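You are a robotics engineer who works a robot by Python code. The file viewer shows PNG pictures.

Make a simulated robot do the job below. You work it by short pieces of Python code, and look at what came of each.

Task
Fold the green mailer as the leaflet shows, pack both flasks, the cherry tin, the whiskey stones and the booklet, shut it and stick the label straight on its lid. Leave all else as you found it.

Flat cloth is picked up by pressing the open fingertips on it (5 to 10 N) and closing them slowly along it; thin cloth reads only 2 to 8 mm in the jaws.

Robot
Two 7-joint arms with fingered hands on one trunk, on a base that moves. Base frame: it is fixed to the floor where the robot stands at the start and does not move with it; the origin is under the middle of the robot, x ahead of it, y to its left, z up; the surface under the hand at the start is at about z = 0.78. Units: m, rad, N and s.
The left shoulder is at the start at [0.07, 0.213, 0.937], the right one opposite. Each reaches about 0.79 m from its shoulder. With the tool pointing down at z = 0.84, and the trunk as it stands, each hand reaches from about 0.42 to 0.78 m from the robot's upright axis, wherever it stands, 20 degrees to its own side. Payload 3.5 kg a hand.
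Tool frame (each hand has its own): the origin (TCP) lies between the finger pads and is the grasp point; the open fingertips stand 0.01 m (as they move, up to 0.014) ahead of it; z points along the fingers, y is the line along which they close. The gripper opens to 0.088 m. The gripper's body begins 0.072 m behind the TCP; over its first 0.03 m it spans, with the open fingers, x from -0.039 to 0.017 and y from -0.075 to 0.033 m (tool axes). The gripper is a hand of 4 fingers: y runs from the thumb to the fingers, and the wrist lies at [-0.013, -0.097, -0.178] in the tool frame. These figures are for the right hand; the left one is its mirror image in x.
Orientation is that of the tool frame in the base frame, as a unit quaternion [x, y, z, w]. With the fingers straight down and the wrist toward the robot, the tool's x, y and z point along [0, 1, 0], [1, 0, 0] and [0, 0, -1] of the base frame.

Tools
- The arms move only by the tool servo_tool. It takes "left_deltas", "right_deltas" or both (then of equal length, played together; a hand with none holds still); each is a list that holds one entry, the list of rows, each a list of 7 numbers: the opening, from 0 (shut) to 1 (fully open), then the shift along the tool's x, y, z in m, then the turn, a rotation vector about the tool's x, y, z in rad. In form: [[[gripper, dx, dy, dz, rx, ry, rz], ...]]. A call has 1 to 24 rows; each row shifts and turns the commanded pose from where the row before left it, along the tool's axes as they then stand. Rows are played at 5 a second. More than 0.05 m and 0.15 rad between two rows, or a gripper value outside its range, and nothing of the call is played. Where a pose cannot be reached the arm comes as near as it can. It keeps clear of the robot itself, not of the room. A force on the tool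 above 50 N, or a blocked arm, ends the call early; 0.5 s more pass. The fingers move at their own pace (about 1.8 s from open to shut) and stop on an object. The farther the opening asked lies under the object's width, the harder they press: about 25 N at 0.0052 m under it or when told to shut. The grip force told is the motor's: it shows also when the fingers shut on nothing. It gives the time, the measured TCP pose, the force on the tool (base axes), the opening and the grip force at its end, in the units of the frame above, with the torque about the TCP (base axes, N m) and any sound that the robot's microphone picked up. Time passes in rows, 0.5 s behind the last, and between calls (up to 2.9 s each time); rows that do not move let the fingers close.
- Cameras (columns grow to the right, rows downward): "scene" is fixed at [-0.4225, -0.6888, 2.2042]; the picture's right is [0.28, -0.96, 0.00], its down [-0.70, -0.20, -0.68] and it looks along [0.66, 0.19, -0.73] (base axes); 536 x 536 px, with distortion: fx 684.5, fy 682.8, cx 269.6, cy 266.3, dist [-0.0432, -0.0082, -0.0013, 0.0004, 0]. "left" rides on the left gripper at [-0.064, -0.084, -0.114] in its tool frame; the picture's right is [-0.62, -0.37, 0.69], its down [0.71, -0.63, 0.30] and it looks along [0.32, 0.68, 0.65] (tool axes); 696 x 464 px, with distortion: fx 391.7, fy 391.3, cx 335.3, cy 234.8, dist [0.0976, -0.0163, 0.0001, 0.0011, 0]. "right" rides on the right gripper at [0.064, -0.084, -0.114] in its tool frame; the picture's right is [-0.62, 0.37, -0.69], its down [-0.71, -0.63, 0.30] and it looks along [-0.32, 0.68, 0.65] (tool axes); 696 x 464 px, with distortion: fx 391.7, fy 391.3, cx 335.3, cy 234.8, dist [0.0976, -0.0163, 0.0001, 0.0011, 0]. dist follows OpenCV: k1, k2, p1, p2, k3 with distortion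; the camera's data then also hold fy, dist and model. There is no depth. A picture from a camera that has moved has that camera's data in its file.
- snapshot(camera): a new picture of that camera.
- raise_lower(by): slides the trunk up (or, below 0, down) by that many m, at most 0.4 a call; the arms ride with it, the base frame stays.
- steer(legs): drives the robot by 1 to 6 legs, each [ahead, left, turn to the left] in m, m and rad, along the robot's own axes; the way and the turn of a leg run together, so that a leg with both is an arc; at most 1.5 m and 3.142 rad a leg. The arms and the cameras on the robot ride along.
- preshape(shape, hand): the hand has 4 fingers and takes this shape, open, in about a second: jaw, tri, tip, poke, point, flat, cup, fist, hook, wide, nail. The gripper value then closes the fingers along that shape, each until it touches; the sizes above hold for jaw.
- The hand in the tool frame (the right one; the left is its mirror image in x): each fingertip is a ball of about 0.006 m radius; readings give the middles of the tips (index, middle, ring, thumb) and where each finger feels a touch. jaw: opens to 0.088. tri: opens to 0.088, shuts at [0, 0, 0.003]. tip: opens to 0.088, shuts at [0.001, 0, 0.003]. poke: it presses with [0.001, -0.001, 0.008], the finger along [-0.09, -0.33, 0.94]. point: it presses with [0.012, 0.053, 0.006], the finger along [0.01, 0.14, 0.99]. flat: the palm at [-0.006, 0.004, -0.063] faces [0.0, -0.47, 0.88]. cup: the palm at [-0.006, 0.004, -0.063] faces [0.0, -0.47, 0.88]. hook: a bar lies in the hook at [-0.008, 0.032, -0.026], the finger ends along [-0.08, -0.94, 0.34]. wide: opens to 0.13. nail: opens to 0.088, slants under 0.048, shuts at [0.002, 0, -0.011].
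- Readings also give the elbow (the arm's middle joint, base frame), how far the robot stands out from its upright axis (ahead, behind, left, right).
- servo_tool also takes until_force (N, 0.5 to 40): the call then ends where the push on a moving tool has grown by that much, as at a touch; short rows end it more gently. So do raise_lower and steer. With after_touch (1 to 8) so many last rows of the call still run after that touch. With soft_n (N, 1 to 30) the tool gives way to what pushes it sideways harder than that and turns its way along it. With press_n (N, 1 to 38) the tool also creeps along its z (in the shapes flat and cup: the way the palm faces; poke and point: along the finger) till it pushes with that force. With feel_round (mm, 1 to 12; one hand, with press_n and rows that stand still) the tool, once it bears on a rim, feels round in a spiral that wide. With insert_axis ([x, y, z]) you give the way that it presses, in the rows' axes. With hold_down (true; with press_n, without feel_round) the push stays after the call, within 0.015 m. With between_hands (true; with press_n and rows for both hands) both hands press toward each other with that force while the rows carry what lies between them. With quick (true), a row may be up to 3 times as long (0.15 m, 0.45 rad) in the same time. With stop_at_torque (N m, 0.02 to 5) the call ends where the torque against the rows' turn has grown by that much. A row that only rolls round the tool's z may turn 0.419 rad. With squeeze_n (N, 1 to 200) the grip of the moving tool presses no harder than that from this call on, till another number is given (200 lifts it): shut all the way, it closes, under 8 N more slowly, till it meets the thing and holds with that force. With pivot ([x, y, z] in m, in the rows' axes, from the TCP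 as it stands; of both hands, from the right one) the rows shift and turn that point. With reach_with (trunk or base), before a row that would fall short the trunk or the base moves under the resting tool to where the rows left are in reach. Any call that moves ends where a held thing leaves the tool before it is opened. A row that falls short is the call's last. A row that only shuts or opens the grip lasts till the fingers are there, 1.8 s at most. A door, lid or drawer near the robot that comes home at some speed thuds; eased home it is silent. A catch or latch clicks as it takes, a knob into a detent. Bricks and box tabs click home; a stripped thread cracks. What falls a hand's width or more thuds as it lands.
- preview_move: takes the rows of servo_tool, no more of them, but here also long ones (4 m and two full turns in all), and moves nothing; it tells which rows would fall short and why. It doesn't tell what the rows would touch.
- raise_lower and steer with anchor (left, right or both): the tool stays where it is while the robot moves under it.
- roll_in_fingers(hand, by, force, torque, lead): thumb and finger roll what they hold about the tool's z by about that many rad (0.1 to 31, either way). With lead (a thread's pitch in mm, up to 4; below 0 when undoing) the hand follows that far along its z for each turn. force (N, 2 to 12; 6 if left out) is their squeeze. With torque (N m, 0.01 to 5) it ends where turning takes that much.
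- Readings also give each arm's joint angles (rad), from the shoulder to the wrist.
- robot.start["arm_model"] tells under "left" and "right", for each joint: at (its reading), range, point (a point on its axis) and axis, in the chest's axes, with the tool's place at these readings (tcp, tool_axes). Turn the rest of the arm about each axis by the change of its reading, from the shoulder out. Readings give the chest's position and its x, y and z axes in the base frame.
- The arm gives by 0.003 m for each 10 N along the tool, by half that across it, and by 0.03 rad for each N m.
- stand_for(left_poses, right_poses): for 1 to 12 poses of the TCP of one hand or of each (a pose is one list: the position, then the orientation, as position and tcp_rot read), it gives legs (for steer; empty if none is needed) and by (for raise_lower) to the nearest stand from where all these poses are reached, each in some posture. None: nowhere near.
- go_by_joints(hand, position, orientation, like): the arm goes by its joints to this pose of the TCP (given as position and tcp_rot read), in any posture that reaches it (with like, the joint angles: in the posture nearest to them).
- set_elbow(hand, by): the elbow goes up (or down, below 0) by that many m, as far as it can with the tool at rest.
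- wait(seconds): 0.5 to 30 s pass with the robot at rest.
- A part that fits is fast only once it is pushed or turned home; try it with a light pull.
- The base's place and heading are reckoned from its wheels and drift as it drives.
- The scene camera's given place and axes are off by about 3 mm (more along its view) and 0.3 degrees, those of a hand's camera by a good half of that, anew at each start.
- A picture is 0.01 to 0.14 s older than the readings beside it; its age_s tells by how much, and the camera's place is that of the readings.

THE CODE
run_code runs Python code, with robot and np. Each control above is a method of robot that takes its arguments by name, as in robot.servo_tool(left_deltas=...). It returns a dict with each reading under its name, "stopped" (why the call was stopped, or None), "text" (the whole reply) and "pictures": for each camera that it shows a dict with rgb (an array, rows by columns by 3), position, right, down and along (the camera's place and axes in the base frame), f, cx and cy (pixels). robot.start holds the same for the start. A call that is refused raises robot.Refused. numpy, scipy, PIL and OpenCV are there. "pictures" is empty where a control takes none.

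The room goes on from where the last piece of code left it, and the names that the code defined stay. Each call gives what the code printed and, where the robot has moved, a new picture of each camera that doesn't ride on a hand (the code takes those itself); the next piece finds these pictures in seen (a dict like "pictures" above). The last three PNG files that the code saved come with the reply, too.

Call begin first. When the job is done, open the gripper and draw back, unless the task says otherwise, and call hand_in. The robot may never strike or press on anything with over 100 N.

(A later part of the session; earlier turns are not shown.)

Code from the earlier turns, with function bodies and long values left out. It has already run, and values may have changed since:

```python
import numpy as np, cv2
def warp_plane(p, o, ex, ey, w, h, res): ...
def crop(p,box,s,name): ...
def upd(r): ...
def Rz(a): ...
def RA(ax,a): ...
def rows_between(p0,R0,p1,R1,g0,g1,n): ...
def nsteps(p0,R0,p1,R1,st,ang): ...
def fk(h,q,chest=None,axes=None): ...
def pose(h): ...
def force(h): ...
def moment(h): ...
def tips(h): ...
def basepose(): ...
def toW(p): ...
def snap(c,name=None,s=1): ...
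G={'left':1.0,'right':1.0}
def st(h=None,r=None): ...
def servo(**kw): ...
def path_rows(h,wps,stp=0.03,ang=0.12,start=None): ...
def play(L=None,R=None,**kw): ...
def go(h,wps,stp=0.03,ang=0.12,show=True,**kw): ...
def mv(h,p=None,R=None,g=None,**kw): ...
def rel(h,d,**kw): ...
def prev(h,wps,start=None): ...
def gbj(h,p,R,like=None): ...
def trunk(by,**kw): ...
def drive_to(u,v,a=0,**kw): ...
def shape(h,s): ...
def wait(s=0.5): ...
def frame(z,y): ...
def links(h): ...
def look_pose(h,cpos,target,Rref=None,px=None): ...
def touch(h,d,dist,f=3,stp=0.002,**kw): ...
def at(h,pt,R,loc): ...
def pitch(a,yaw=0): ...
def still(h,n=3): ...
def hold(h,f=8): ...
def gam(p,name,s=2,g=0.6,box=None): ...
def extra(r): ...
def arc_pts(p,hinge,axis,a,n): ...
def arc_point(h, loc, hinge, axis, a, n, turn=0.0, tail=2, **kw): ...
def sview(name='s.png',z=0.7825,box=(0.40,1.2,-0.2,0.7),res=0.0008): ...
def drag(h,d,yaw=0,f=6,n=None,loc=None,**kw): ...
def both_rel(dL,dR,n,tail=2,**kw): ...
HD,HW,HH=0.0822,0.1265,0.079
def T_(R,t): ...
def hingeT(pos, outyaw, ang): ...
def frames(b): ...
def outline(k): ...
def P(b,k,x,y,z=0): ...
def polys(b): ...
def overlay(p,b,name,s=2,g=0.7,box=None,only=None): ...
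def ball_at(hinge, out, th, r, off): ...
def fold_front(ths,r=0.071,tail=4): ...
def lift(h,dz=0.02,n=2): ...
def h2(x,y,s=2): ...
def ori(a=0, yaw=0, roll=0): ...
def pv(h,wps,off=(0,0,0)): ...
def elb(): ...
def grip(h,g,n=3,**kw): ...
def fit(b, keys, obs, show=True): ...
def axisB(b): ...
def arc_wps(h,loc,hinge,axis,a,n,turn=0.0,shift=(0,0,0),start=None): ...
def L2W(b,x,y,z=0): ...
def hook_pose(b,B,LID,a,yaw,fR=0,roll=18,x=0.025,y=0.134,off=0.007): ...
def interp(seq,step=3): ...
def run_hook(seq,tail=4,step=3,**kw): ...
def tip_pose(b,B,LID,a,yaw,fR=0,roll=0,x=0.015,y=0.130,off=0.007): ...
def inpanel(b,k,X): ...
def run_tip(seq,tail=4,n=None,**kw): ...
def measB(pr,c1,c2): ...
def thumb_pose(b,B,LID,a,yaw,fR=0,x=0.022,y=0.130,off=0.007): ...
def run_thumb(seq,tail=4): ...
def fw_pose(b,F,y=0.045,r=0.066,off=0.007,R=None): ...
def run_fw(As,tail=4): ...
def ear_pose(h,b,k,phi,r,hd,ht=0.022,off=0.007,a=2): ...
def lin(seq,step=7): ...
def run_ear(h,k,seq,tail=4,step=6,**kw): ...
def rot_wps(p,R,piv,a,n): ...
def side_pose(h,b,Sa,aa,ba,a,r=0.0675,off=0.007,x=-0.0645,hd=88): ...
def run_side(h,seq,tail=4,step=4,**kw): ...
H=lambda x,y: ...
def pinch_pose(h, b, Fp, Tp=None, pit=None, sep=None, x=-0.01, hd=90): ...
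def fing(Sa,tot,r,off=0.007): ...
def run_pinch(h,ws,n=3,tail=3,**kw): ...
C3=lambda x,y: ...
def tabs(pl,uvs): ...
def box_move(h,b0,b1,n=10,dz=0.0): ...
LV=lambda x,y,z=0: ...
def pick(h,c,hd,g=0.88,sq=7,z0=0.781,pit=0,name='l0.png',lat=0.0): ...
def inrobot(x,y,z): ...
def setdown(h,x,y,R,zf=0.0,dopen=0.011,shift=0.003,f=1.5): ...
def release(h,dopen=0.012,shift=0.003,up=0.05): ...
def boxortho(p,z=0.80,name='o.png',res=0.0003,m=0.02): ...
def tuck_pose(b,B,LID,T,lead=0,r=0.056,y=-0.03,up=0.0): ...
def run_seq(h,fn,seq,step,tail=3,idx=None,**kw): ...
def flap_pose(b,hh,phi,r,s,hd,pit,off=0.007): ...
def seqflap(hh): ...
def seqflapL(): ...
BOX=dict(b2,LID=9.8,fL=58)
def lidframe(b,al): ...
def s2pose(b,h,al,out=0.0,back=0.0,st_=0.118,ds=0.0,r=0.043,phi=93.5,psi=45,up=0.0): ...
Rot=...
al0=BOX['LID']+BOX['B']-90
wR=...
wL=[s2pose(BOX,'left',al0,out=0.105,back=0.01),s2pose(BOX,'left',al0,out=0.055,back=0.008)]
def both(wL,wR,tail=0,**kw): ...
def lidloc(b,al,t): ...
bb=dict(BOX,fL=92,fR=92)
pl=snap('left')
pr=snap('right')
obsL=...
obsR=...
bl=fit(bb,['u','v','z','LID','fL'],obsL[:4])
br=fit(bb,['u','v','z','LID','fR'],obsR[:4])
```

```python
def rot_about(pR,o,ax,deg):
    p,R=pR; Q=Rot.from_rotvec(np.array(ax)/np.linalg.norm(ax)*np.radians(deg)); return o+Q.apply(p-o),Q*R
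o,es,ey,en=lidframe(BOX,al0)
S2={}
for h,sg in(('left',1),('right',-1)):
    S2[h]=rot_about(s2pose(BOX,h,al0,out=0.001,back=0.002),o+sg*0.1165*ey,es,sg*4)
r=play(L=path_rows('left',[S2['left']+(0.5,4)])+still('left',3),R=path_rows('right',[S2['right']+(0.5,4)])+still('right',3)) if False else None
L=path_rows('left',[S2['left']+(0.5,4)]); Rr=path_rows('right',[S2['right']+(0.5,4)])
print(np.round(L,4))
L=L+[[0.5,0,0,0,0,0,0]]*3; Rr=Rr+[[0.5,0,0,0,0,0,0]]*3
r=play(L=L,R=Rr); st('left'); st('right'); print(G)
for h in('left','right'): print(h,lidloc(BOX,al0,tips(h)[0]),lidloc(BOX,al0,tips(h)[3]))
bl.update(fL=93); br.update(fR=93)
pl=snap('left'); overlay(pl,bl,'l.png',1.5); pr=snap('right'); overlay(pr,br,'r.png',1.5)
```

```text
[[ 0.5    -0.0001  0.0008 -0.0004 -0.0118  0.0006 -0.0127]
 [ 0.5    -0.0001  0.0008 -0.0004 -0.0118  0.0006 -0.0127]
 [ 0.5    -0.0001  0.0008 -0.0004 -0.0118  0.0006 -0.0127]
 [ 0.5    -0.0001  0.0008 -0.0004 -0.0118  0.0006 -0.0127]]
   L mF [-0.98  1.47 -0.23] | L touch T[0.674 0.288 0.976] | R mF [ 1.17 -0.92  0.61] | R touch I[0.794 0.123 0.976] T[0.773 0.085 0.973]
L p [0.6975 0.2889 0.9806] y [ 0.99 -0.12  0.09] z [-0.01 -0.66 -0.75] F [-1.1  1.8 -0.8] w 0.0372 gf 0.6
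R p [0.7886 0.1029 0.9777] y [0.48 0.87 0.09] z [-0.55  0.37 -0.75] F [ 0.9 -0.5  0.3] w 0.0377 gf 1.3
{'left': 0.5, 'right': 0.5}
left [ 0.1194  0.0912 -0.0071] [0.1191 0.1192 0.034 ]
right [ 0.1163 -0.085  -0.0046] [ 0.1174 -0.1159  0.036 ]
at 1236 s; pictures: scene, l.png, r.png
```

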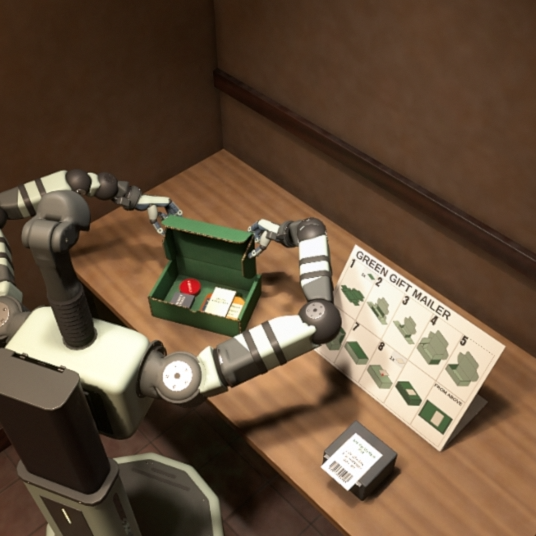

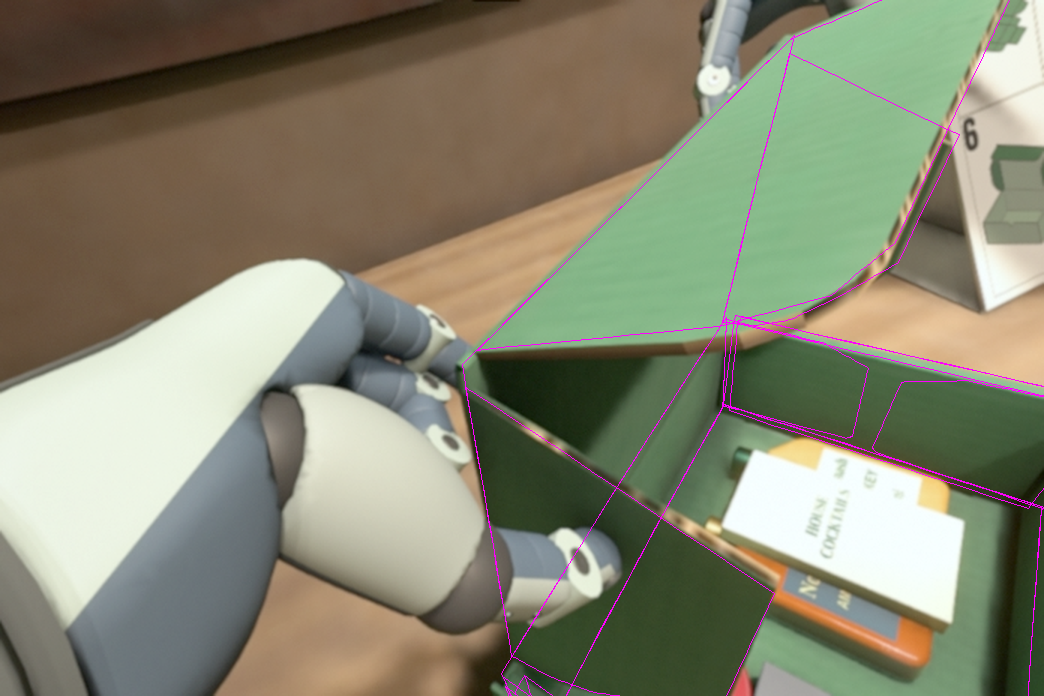

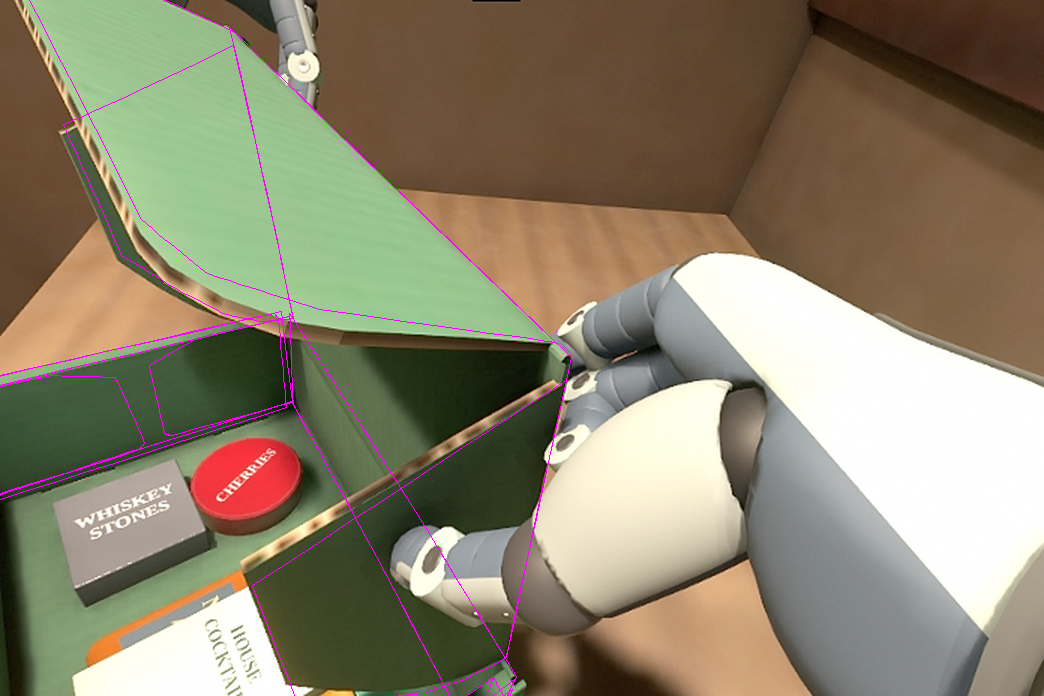

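```python
BOX.update(u=0.6869,v=0.1655,yaw=27.3)
oH,es,ey,en=lidframe(BOX,al0)
cur={h:pose(h) for h in('left','right')}
def swing(d0,d1,step=2.5,tail=3,**kw):
    n=int(np.ceil(abs(d1-d0)/step)); ds=[d0+(d1-d0)*(i+1)/n for i in range(n)]
    return both([rot_about(cur['left'],oH,-ey,d)+(1,) for d in ds],[rot_about(cur['right'],oH,-ey,d)+(1,) for d in ds],tail=tail,**kw)
print(inpanel(BOX,'base',cur['left'][0]),inpanel(BOX,'base',rot_about(cur['left'],oH,-ey,22)[0]))
r=swing(0,22)
for h in('left','right'): print(h,lidloc(BOX,al0+22,tips(h)[0]),lidloc(BOX,al0+22,tips(h)[3]))
bb=dict(BOX,fL=94,fR=96,LID=30)
pl=snap('left'); overlay(pl,bb,'l.png',1.5); pr=snap('right'); overlay(pr,bb,'r.png',1.5); elb()
```

```text
[0.066  0.1048 0.1986] [0.0227 0.1048 0.182 ]
  STOPPED: stopped in row 2 (left hand): the held thing left the tool; the commanded pose is now the measured one
   L touch T[0.669 0.288 0.976] | R touch T[0.774 0.084 0.974]
L p [0.697  0.2887 0.9804] y [ 0.99 -0.12  0.1 ] z [-0.01 -0.66 -0.75] F [-0.1  2.3  0.2] w 0.0438 gf 0.1
R p [0.7897 0.1025 0.9784] y [0.48 0.88 0.09] z [-0.55  0.38 -0.75] F [ 0.9 -2.1 -0.3] w 0.038 gf 1.5
left [ 0.106   0.087  -0.0573] [ 0.1226  0.1211 -0.0137]
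right [ 0.1056 -0.0863 -0.0506] [ 0.122  -0.1183 -0.0112]
elbows [0.331 0.52  1.115] [ 0.647 -0.259  1.119]
at 1237 s; pictures: scene, l.png, r.png
```

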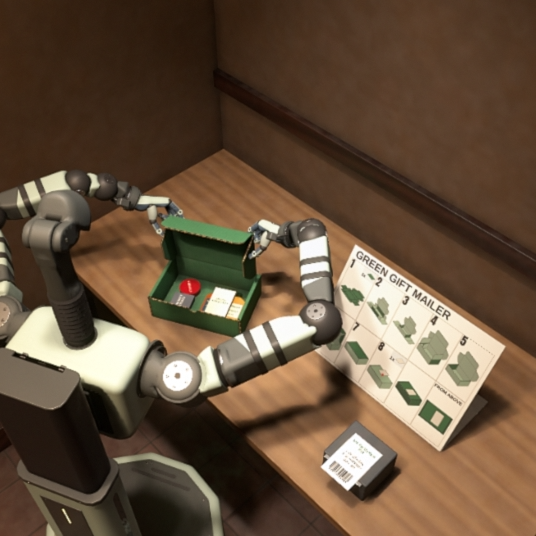

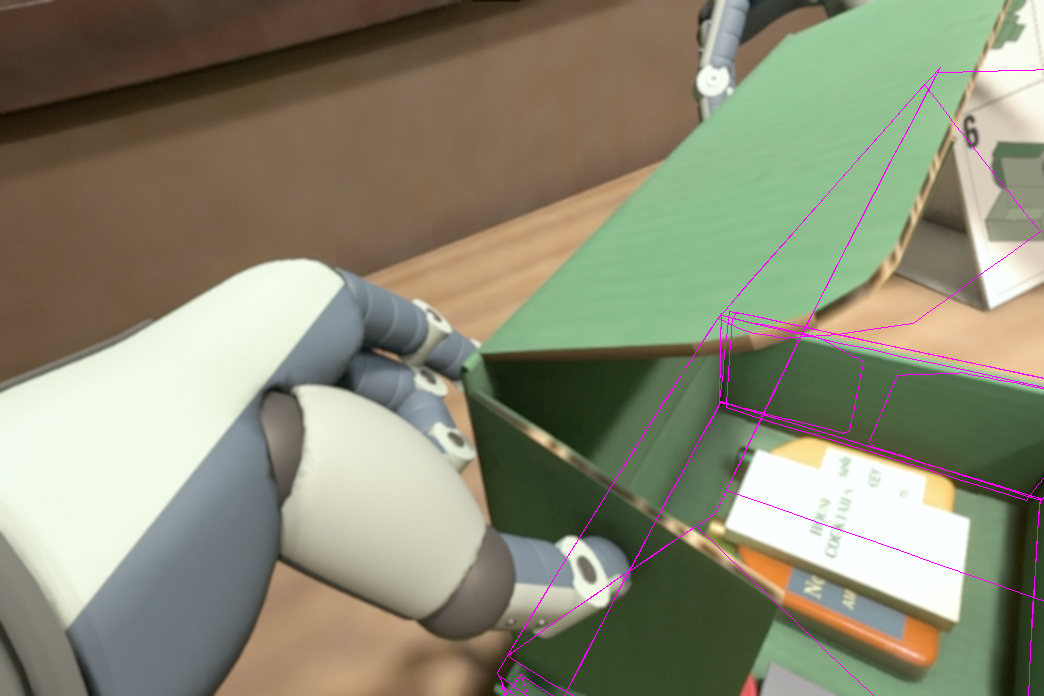

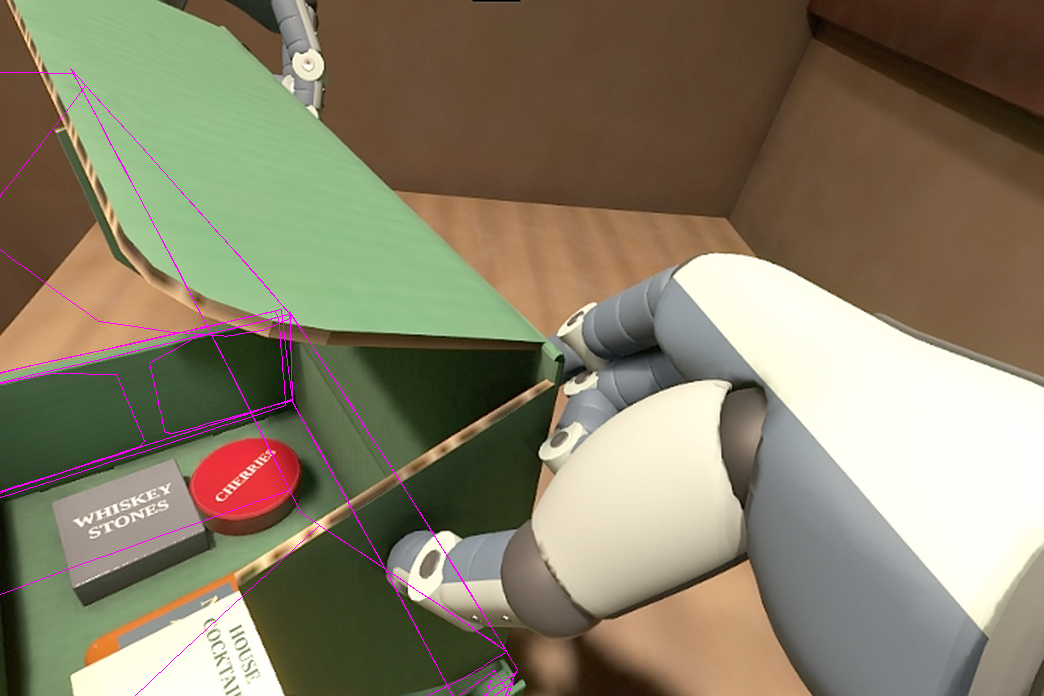

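```python
def done_angle(h='right'):
    Q=(pose(h)[1]*cur[h][1].inv()).as_rotvec(); return np.degrees(Q@(-ey))
print(done_angle('left'),done_angle('right'),G)
r=swing(0,22)
d=done_angle(); print(d)
for h in('left','right'): print(h,lidloc(BOX,al0+d,tips(h)[0]),lidloc(BOX,al0+d,tips(h)[3]))
bb=dict(BOX,fL=94,fR=96,LID=8+d)
pl=snap('left'); overlay(pl,bb,'l.png',1.5); pr=snap('right'); overlay(pr,bb,'r.png',1.5); elb()
```

```text
0.7570060219802874 0.2672444711691073 {'left': 0.5, 'right': 0.5}
   L mF [-0.7   0.86  0.55] | L touch T[0.634 0.268 0.95 ] | R mF [ 1.43 -1.03  2.16] | R touch I[0.757 0.104 0.966] T[0.738 0.067 0.948]
L p [0.6558 0.2696 0.9636] y [ 0.9  -0.17  0.39] z [ 0.25 -0.53 -0.81] F [-0.8  1.8  1.7] w 0.0437 gf 0.1
R p [0.7506 0.0823 0.9608] y [0.4  0.83 0.39] z [-0.27  0.52 -0.81] F [ 1.8 -2.4  2.2] w 0.0388 gf 0.2
22.297965742082177
left [ 0.1206  0.0889 -0.0121] [0.1209 0.1201 0.0334]
right [ 0.1179 -0.0865 -0.0075] [ 0.1189 -0.1166  0.0346]
elbows [0.28  0.54  1.097] [ 0.605 -0.331  1.082]
at 1239 s; pictures: scene, l.png, r.png
```

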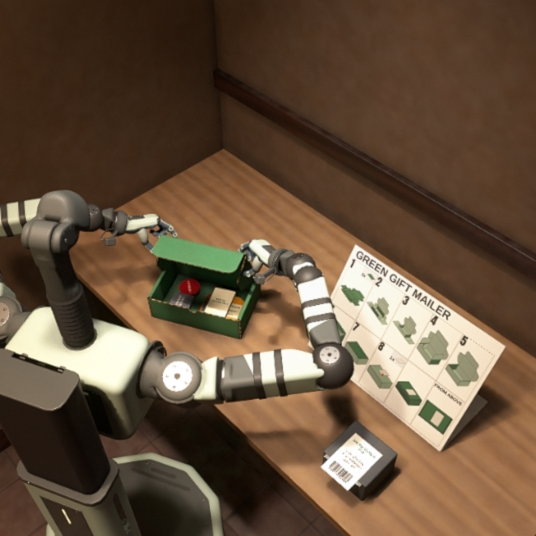

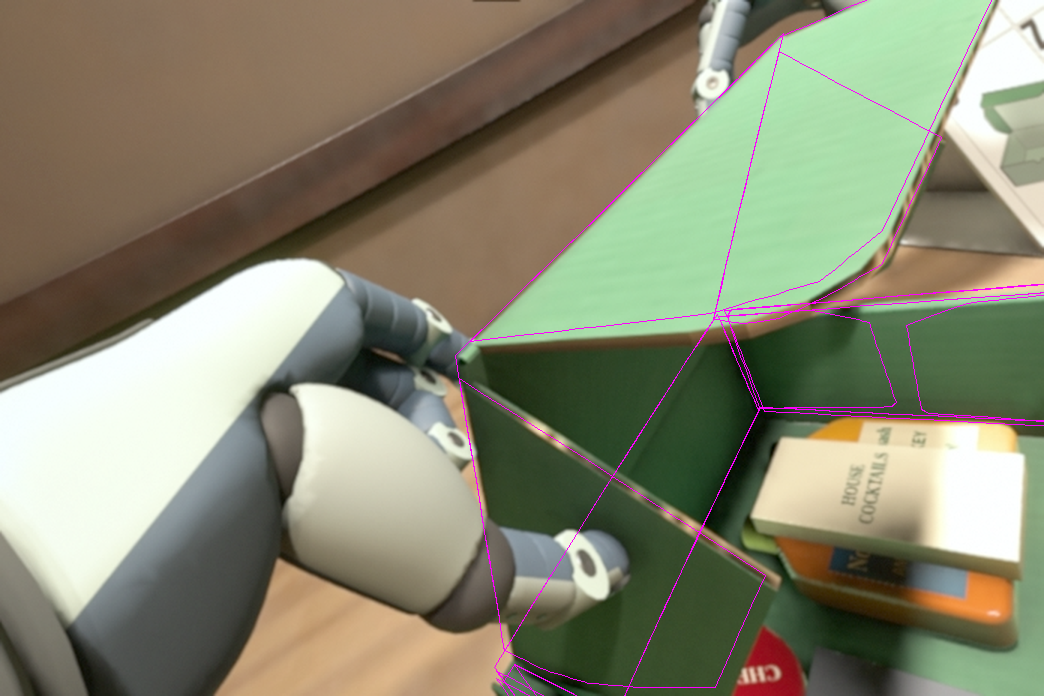

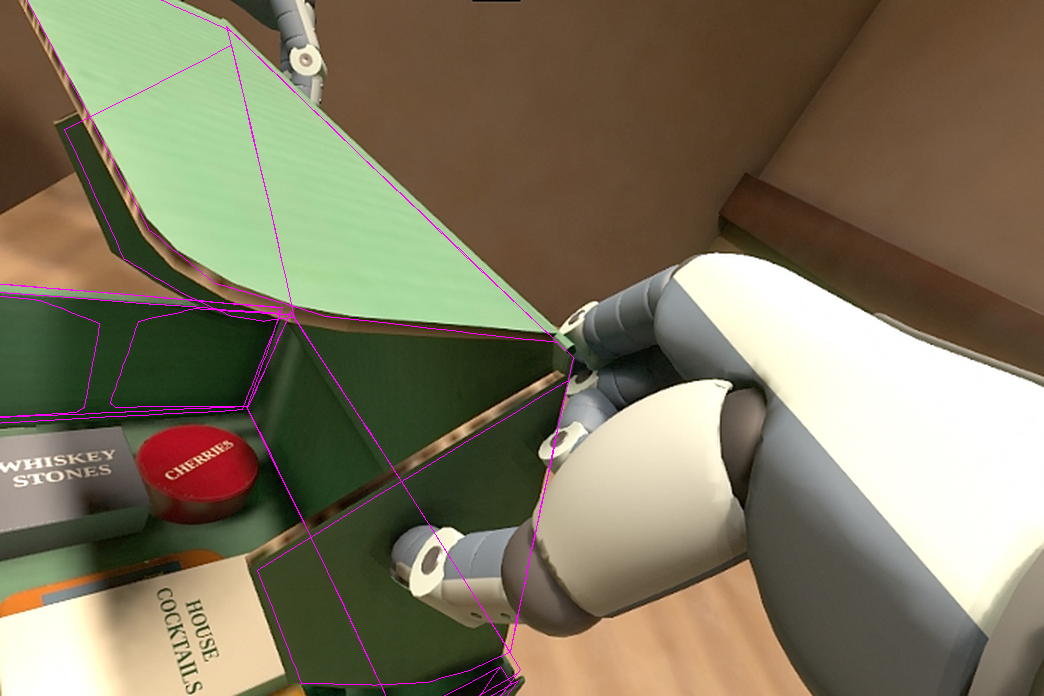

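```python
r=swing(22,42)
d=done_angle(); print(d)
for h in('left','right'): print(h,lidloc(BOX,al0+d,tips(h)[0]),lidloc(BOX,al0+d,tips(h)[3]))
bb=dict(BOX,fL=94,fR=96,LID=8+d)
pl=snap('left'); overlay(pl,bb,'l.png',1.5); pr=snap('right'); overlay(pr,bb,'r.png',1.5); elb()
```

```text
L mF [-1.79  1.03  0.05] | L touch T[0.616 0.253 0.917] | R mF [ 1.66 -3.23  3.3 ] | R touch I[0.729 0.089 0.942] M[0.731 0.057 0.954] T[0.717 0.055 0.914]
L p [0.6331 0.2521 0.936 ] y [ 0.75 -0.24  0.62] z [ 0.51 -0.39 -0.77] F [-2.4  1.9 -0.2] w 0.0439 gf 0.0
R p [0.7244 0.0684 0.9315] y [0.24 0.75 0.62] z [-0.03  0.65 -0.76] F [ 1.7 -3.2  3.6] w 0.039 gf 0.7
42.0254794536154
left [ 0.1193  0.0839 -0.0147] [0.1199 0.1173 0.032 ]
right [ 0.1178 -0.087  -0.0075] [ 0.1186 -0.1168  0.0349]
elbows [0.253 0.548 1.062] [ 0.565 -0.368  1.049]
at 1242 s; pictures: scene, l.png, r.png
```

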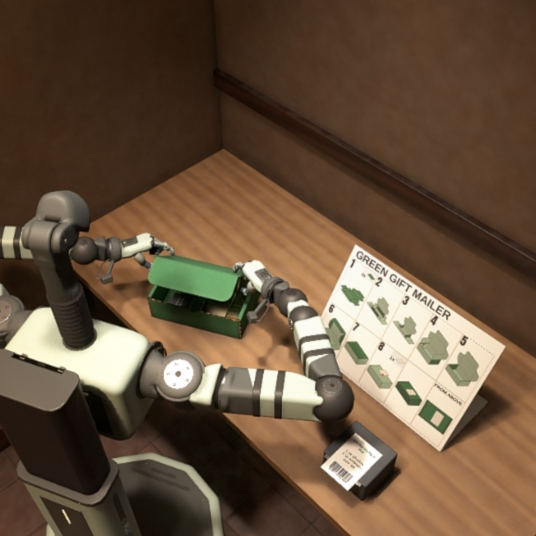

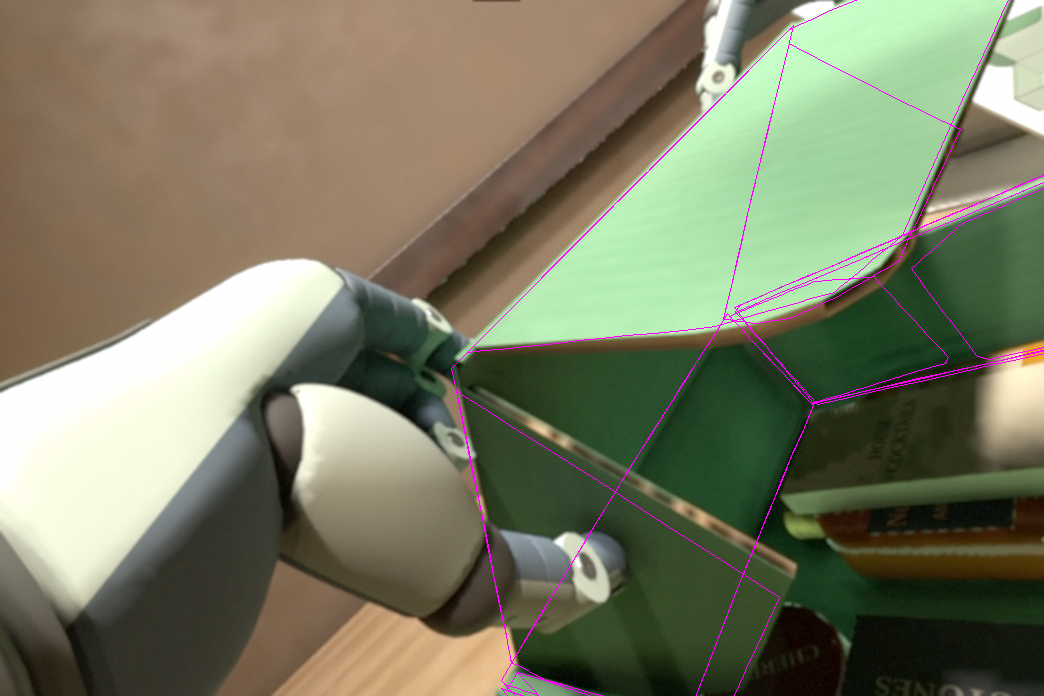

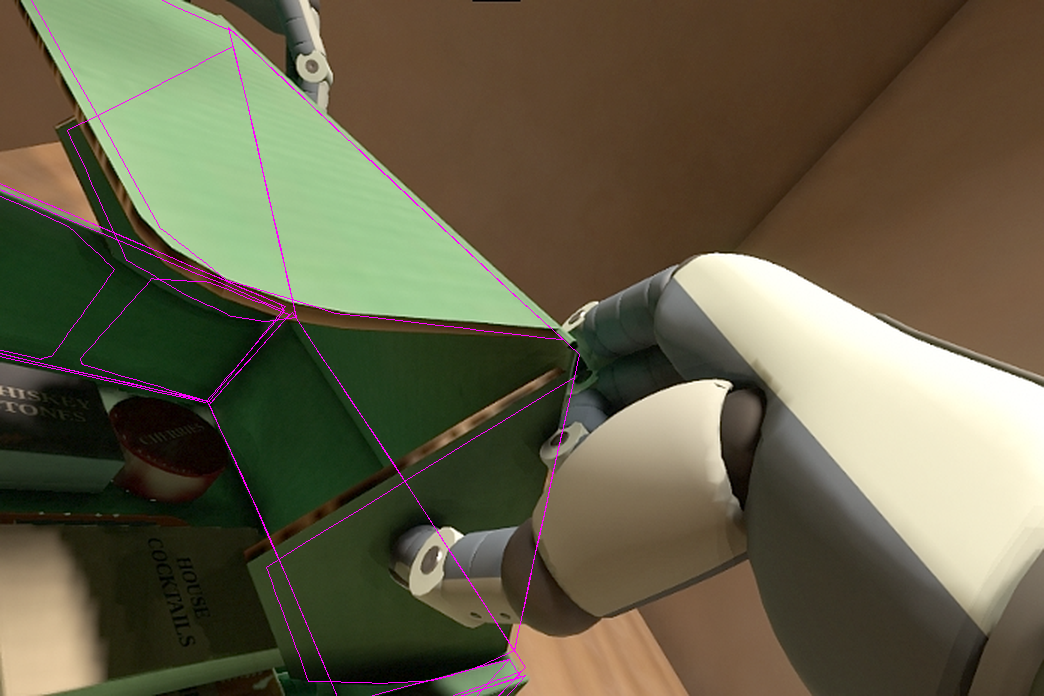

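```python
cur={'left':(cur['left'][0]+0.003*ey,cur['left'][1]),'right':(cur['right'][0]-0.002*ey,cur['right'][1])}
r=swing(42,60)
d=done_angle(); print(d)
for h in('left','right'): print(h,lidloc(BOX,al0+d,tips(h)[0]),lidloc(BOX,al0+d,tips(h)[3]),inpanel(BOX,'base',tips(h)[3]))
bb=dict(BOX,fL=94,fR=94,LID=8+d)
pl=snap('left'); overlay(pl,bb,'l.png',1.5); pr=snap('right'); overlay(pr,bb,'r.png',1.5); elb()
```

```text
L mF [-0.25  0.76  0.03] | L touch T[0.601 0.252 0.878] | R mF [ 0.6  -0.74  2.61] | R touch I[0.713 0.08  0.91 ] T[0.71  0.05  0.874]
L p [0.6123 0.2487 0.9014] y [ 0.56 -0.35  0.76] z [ 0.7  -0.3  -0.65] F [0.1 0.6 0. ] w 0.0435 gf 0.0
R p [0.712  0.0613 0.895 ] y [0.04 0.66 0.75] z [ 0.16  0.74 -0.65] F [-0.9 -0.9  2.6] w 0.0397 gf 0.5
59.77238226896647
left [ 0.1201  0.0902 -0.0121] [0.1196 0.1229 0.0329] [-0.0356  0.1229  0.0973]
right [ 0.1125 -0.0868 -0.007 ] [ 0.115  -0.1178  0.0365] [-0.0329 -0.1178  0.0921]
elbows [0.236 0.551 1.008] [ 0.55  -0.379  1.029]
at 1244 s; pictures: scene, l.png, r.png
```

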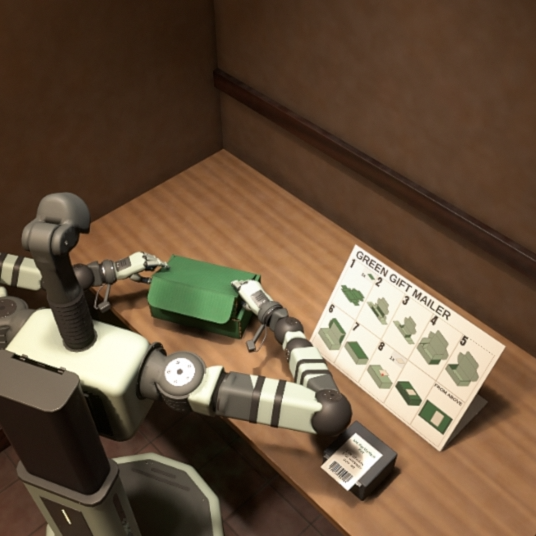

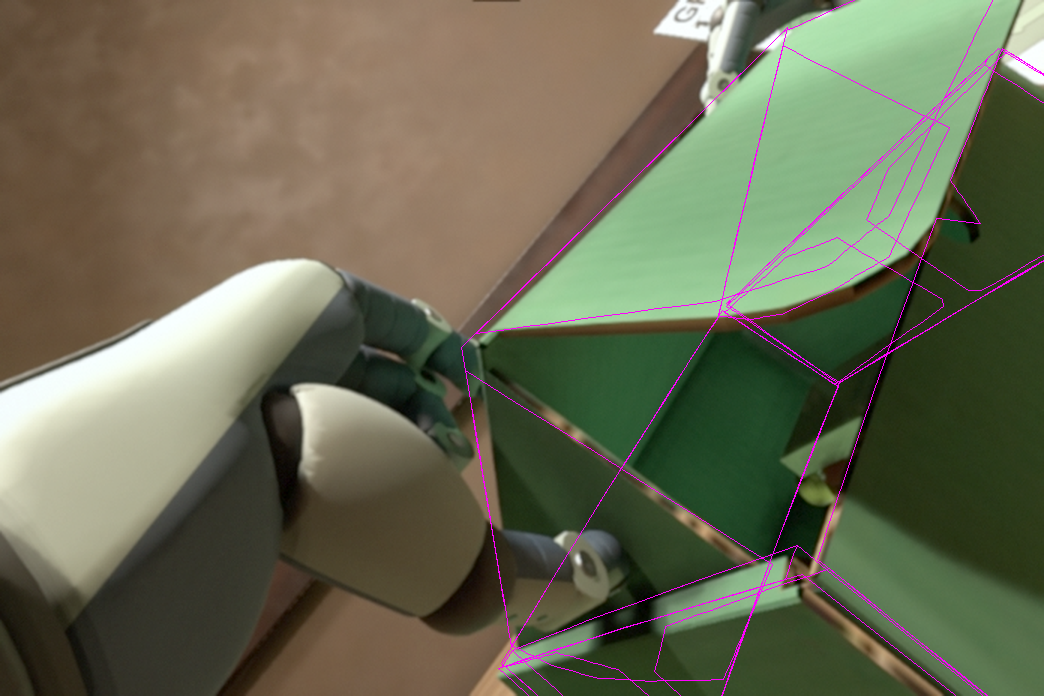

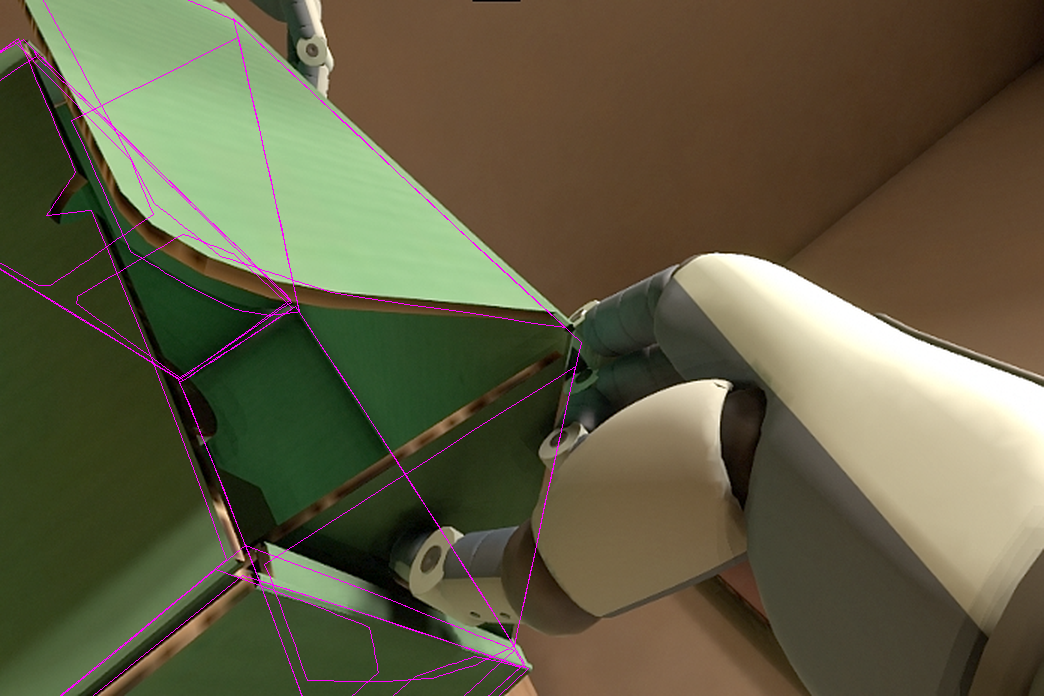

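```python
pL,RL=pose('left')
go('left',[(pL+LV(0,0.015,0.004),RL,0.6),(pL+LV(0,0.07,0.02),RL,0.6)],stp=0.006)
pR,RR=pose('right')
w0=(pR+LV(0,-0.008,0.002),RR)
go('right',[w0+(0.62,3)],stp=0.003)
ws=[rot_about(w0,oH,-ey,-d)+(None,1) for d in np.arange(2.5,26,2.5)]
r=play(R=path_rows('right',ws)+still('right',3)); st('right')
bb=dict(BOX,fL=89,fR=89,LID=48)
pl=snap('left'); overlay(pl,bb,'l.png',1.5); pr=snap('right'); overlay(pr,bb,'r.png',1.5); elb()
```

```text
R touch I[0.713 0.08  0.909] T[0.71  0.051 0.874]
L p [0.5802 0.3101 0.9208] y [ 0.56 -0.35  0.76] z [ 0.7  -0.3  -0.65] F [ 0.  -0.2 -0.3] w 0.052 gf 0.0
R p [0.7155 0.054  0.8956] y [0.04 0.66 0.75] z [ 0.16  0.74 -0.65] F [0.1 0.3 0.9] w 0.0542 gf 0.1
   L mF [-0.09 -0.04 -0.13] | R mF [ 0.02 -0.28 -0.24]
R p [0.7363 0.0666 0.9436] y [0.3  0.79 0.54] z [-0.12  0.59 -0.8 ] F [-0.4  0.2  0.1] w 0.055 gf 0.1
elbows [0.158 0.548 1.034] [ 0.577 -0.359  1.065]
at 1251 s; pictures: scene, l.png, r.png
```

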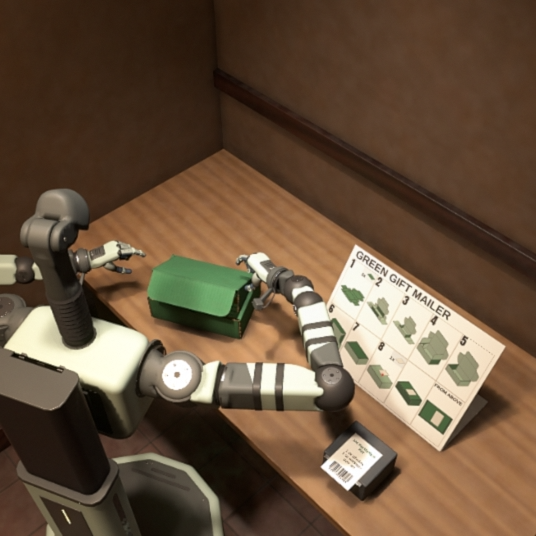

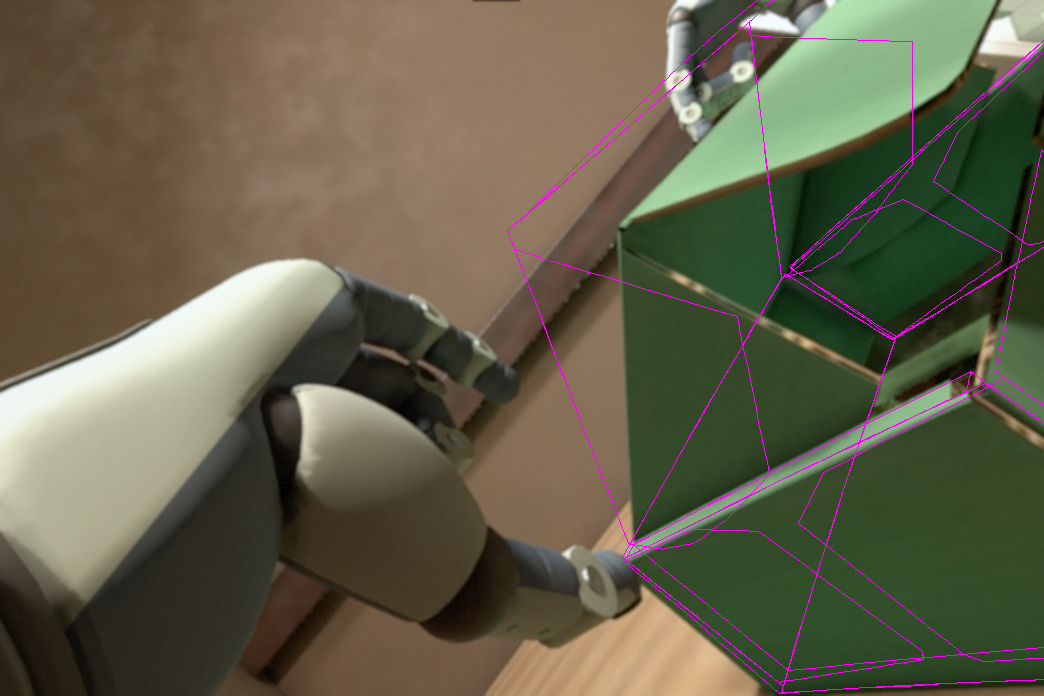

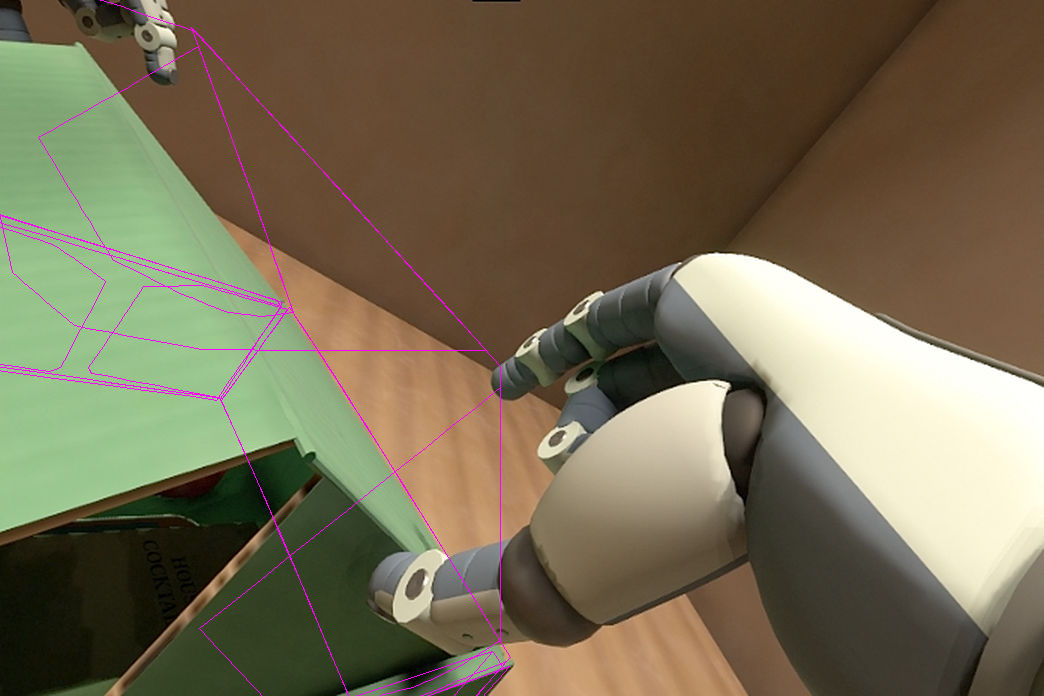

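```python
obs=[(pl,'LID',(0.16,0.1165),H(622,229)),(pl,'fL',(0.07,-0.129),H(880,380)),(pr,'LID',(0.16,-0.1165),H(310,458)),(pr,'LID',(0.16,0.1165),H(80,43)),
     (pl,'base',(HD,HW),H(782,692)),(pl,'T',((0.074,0.09),(0.074,-0.09)),H(998,2)),(pl,'T',((0.0,0.111),(0.04,0.111)),H(800,168)),(pr,'T',((0.0,-0.111),(0.04,-0.111)),H(2,533))]
b2=fit(dict(bb,LID=62),['u','v','yaw','LID','T','fL'],obs)
overlay(pl,b2,'l.png',1.5); overlay(pr,b2,'r.png',1.5)
pR,RR=pose('right'); mv('right',pR+LV(-0.02,-0.04,0.03),RR)
```

```text
{'u': 0.6828, 'v': 0.165, 'yaw': 27.2196, 'LID': 61.8435, 'T': 64.8556, 'fL': 89.8297} res [-4.4  0.2  0.5  0.2 -1.1  0.4  0.7  3.   2.5  2.1 -1.9  2.4  1.6]
R p [0.7362 0.0232 0.9737] y [0.29 0.79 0.54] z [-0.12  0.59 -0.8 ] F [ 1.4  0.5 -0.3] w 0.055 gf 0.0
at 1252 s; pictures: scene, l.png, r.png
```

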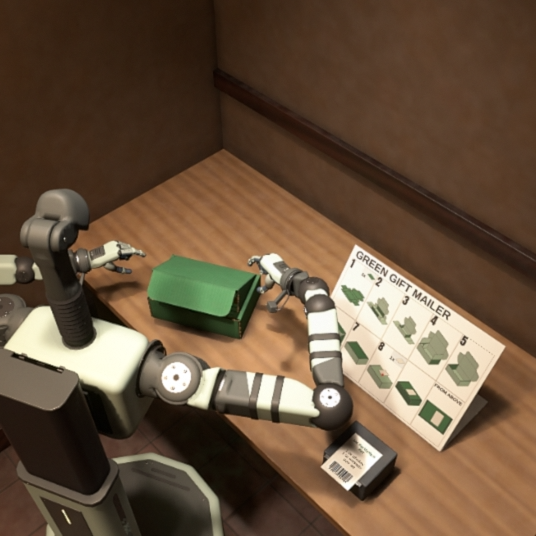

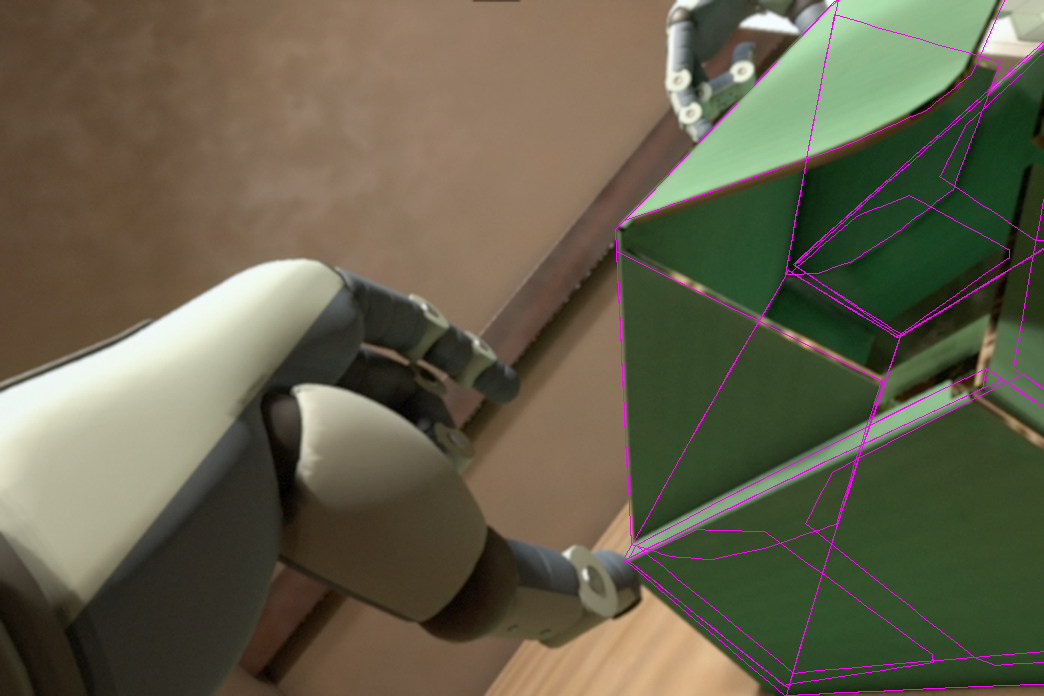

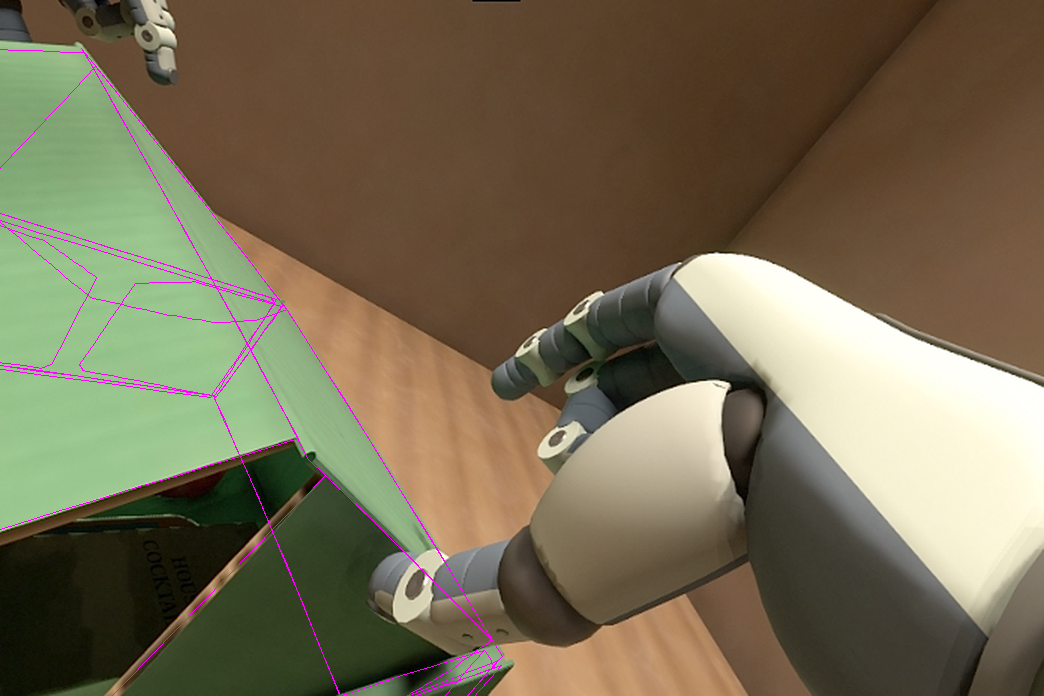

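```python
obs+= [(pl,'F',((0.079,0.10),(0.079,0.03)),H(1012,247)),(pl,'F',((0.0,0.1255),(0.079,0.1255)),H(1035,438))]
print(np.round([inpanel(BOX,'F',q) for q in polys(BOX)['F']],4))
b2=fit(dict(bb,LID=60,B=89),['u','v','yaw','B','LID','T','fL'],obs[:8]+[(pl,'SL',((0.079,-0.07),(0.079,0.07)),H(800,480))][:0])
print(np.round([inpanel(BOX,'SL',q) for q in polys(BOX)['SL']],4))
overlay(pl,b2,'l.png',1.5)
```

```text
[[-0.     -0.1235  0.    ]
 [ 0.079  -0.1235  0.    ]
 [ 0.079  -0.011   0.    ]
 [ 0.068   0.     -0.    ]
 [ 0.079   0.011   0.    ]
 [ 0.079   0.1235  0.    ]
 [ 0.      0.1235 -0.    ]]
{'u': 0.6849, 'v': 0.1659, 'yaw': 27.204, 'B': 88.3128, 'LID': 59.9981, 'T': 65.1484, 'fL': 89.4032} res [-4.4 -0.6  0.3  0.1 -1.3  0.3  0.5  2.6  0.1  1.9 -2.1  2.6  1.8]
[[ 0.     -0.083   0.    ]
 [ 0.0795 -0.083   0.    ]
 [ 0.0795  0.083  -0.    ]
 [-0.      0.083  -0.    ]]
at 1252 s; pictures: l.png
```

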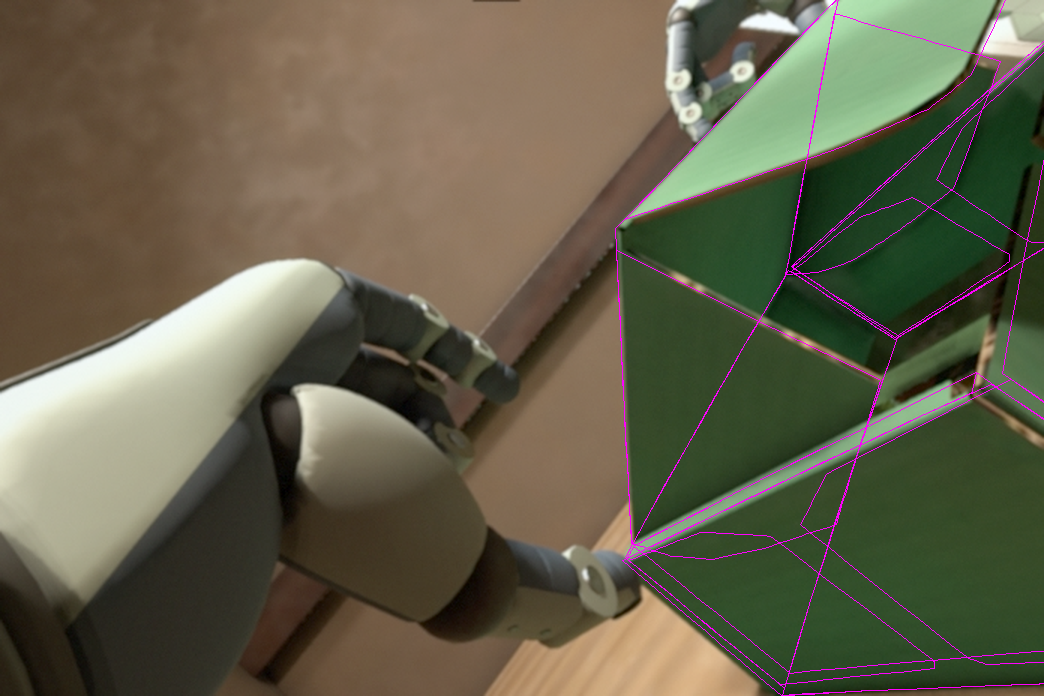

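```python
BOX=dict(b2,F=89.5,fR=89.5)
YB=0.02
Rbk=ori(0,BOX['yaw']-90,12)
pbk=P(BOX,'base',0.095,YB,0.047)
wL=[(P(BOX,'base',0.02,0.22,0.16),ori(0,BOX['yaw']-80,5)),(P(BOX,'base',0.12,0.17,0.12),Rbk),(P(BOX,'base',0.12,YB,0.10),Rbk),(P(BOX,'base',0.115,YB,0.047),Rbk),(pbk,Rbk)]
THJ=np.array([0,-0.05,0.001])
def tk(b,al,T,r=0.05,pit=25,hd=0,ro=0,y=YB,off=0.0075):
    R=ori(pit,b['yaw']+hd,ro); c=dict(b,LID=al+90-b['B'],T=T)
    return at('right',P(c,'T',r,y,-off),R,THJ),R
for off in [(0,0,0),tuple(LV(-0.05,0)),tuple(LV(-0.10,0)),tuple(LV(-0.14,0))]:
    print(np.round(off,3),'L',pv('left',wL,off)[:120])
    for hd,ro in [(0,0),(0,-20),(20,-10)]:
        wR=[tk(BOX,58,65,off=0.04,hd=hd,ro=ro,y=-0.1),tk(BOX,58,65,off=0.03,hd=hd,ro=ro),tk(BOX,58,85,hd=hd,ro=ro),tk(BOX,58,105,hd=hd,ro=ro),tk(BOX,68,103,hd=hd,ro=ro)]
        wR.append((wR[-1][0]+LV(-0.06,0,-0.04),wR[-1][1]))
        print('    R',hd,ro,pv('right',wR,off)[:120])
print(basepose(), inpanel(BOX,'base',np.r_[basepose()[:2],0.78]))
```

```text
[0 0 0] L every row is in reach
    R 0 0 right hand would fall short: row 1, 2, 3, 4, 5, 6 (row 1: joint 4 at its end (1 is at the shoulder); short by 0.036 m an
    R 0 -20 right hand would fall short: row 1, 2, 3, 4, 5, 6 (row 1: joint 4 at its end (1 is at the shoulder); short by 0.029 m an
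    R 20 -10 right hand would fall short: row 1, 2, 3, 4, 5, 6 (row 1: joint 4 at its end (1 is at the shoulder); short by 0.026 m an
[-0.044 -0.023  0.   ] L left hand would fall short: row 2, 3, 4, 5 (row 2: the arm would meet the robot's body; short by 0.013 m and 0.017 rad; 
    R 0 0 right hand would fall short: row 1, 2, 3, 6 (row 1: joint 4 at its end (1 is at the shoulder); short by 0.016 m and 0.29
    R 0 -20 right hand would fall short: row 1, 2, 3, 6 (row 1: joint 4 at its end (1 is at the shoulder); short by 0.01 m and 0.192
    R 20 -10 right hand would fall short: row 6 (row 6: joint 4 at its end (1 is at the shoulder); short by 0.007 m and 0.0 rad; the 
[-0.089 -0.046  0.   ] L left hand would fall short: row 2, 3, 4, 5 (row 2: the arm would meet the robot's body; short by 0.055 m and 0.105 rad; 
    R 0 0 every row is in reach
    R 0 -20 every row is in reach
    R 20 -10 every row is in reach
[-0.125 -0.064  0.   ] L left hand would fall short: row 2, 3, 4, 5 (row 2: the arm is stretched; short by 0.089 m and 0.157 rad; no clear postur
    R 0 0 every row is in reach
    R 0 -20 every row is in reach
    R 20 -10 every row is in reach
[ 0.2395  0.0312 25.0569] [-0.4577  0.0838 -0.002 ]
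at 1252 s; pictures: scene
```

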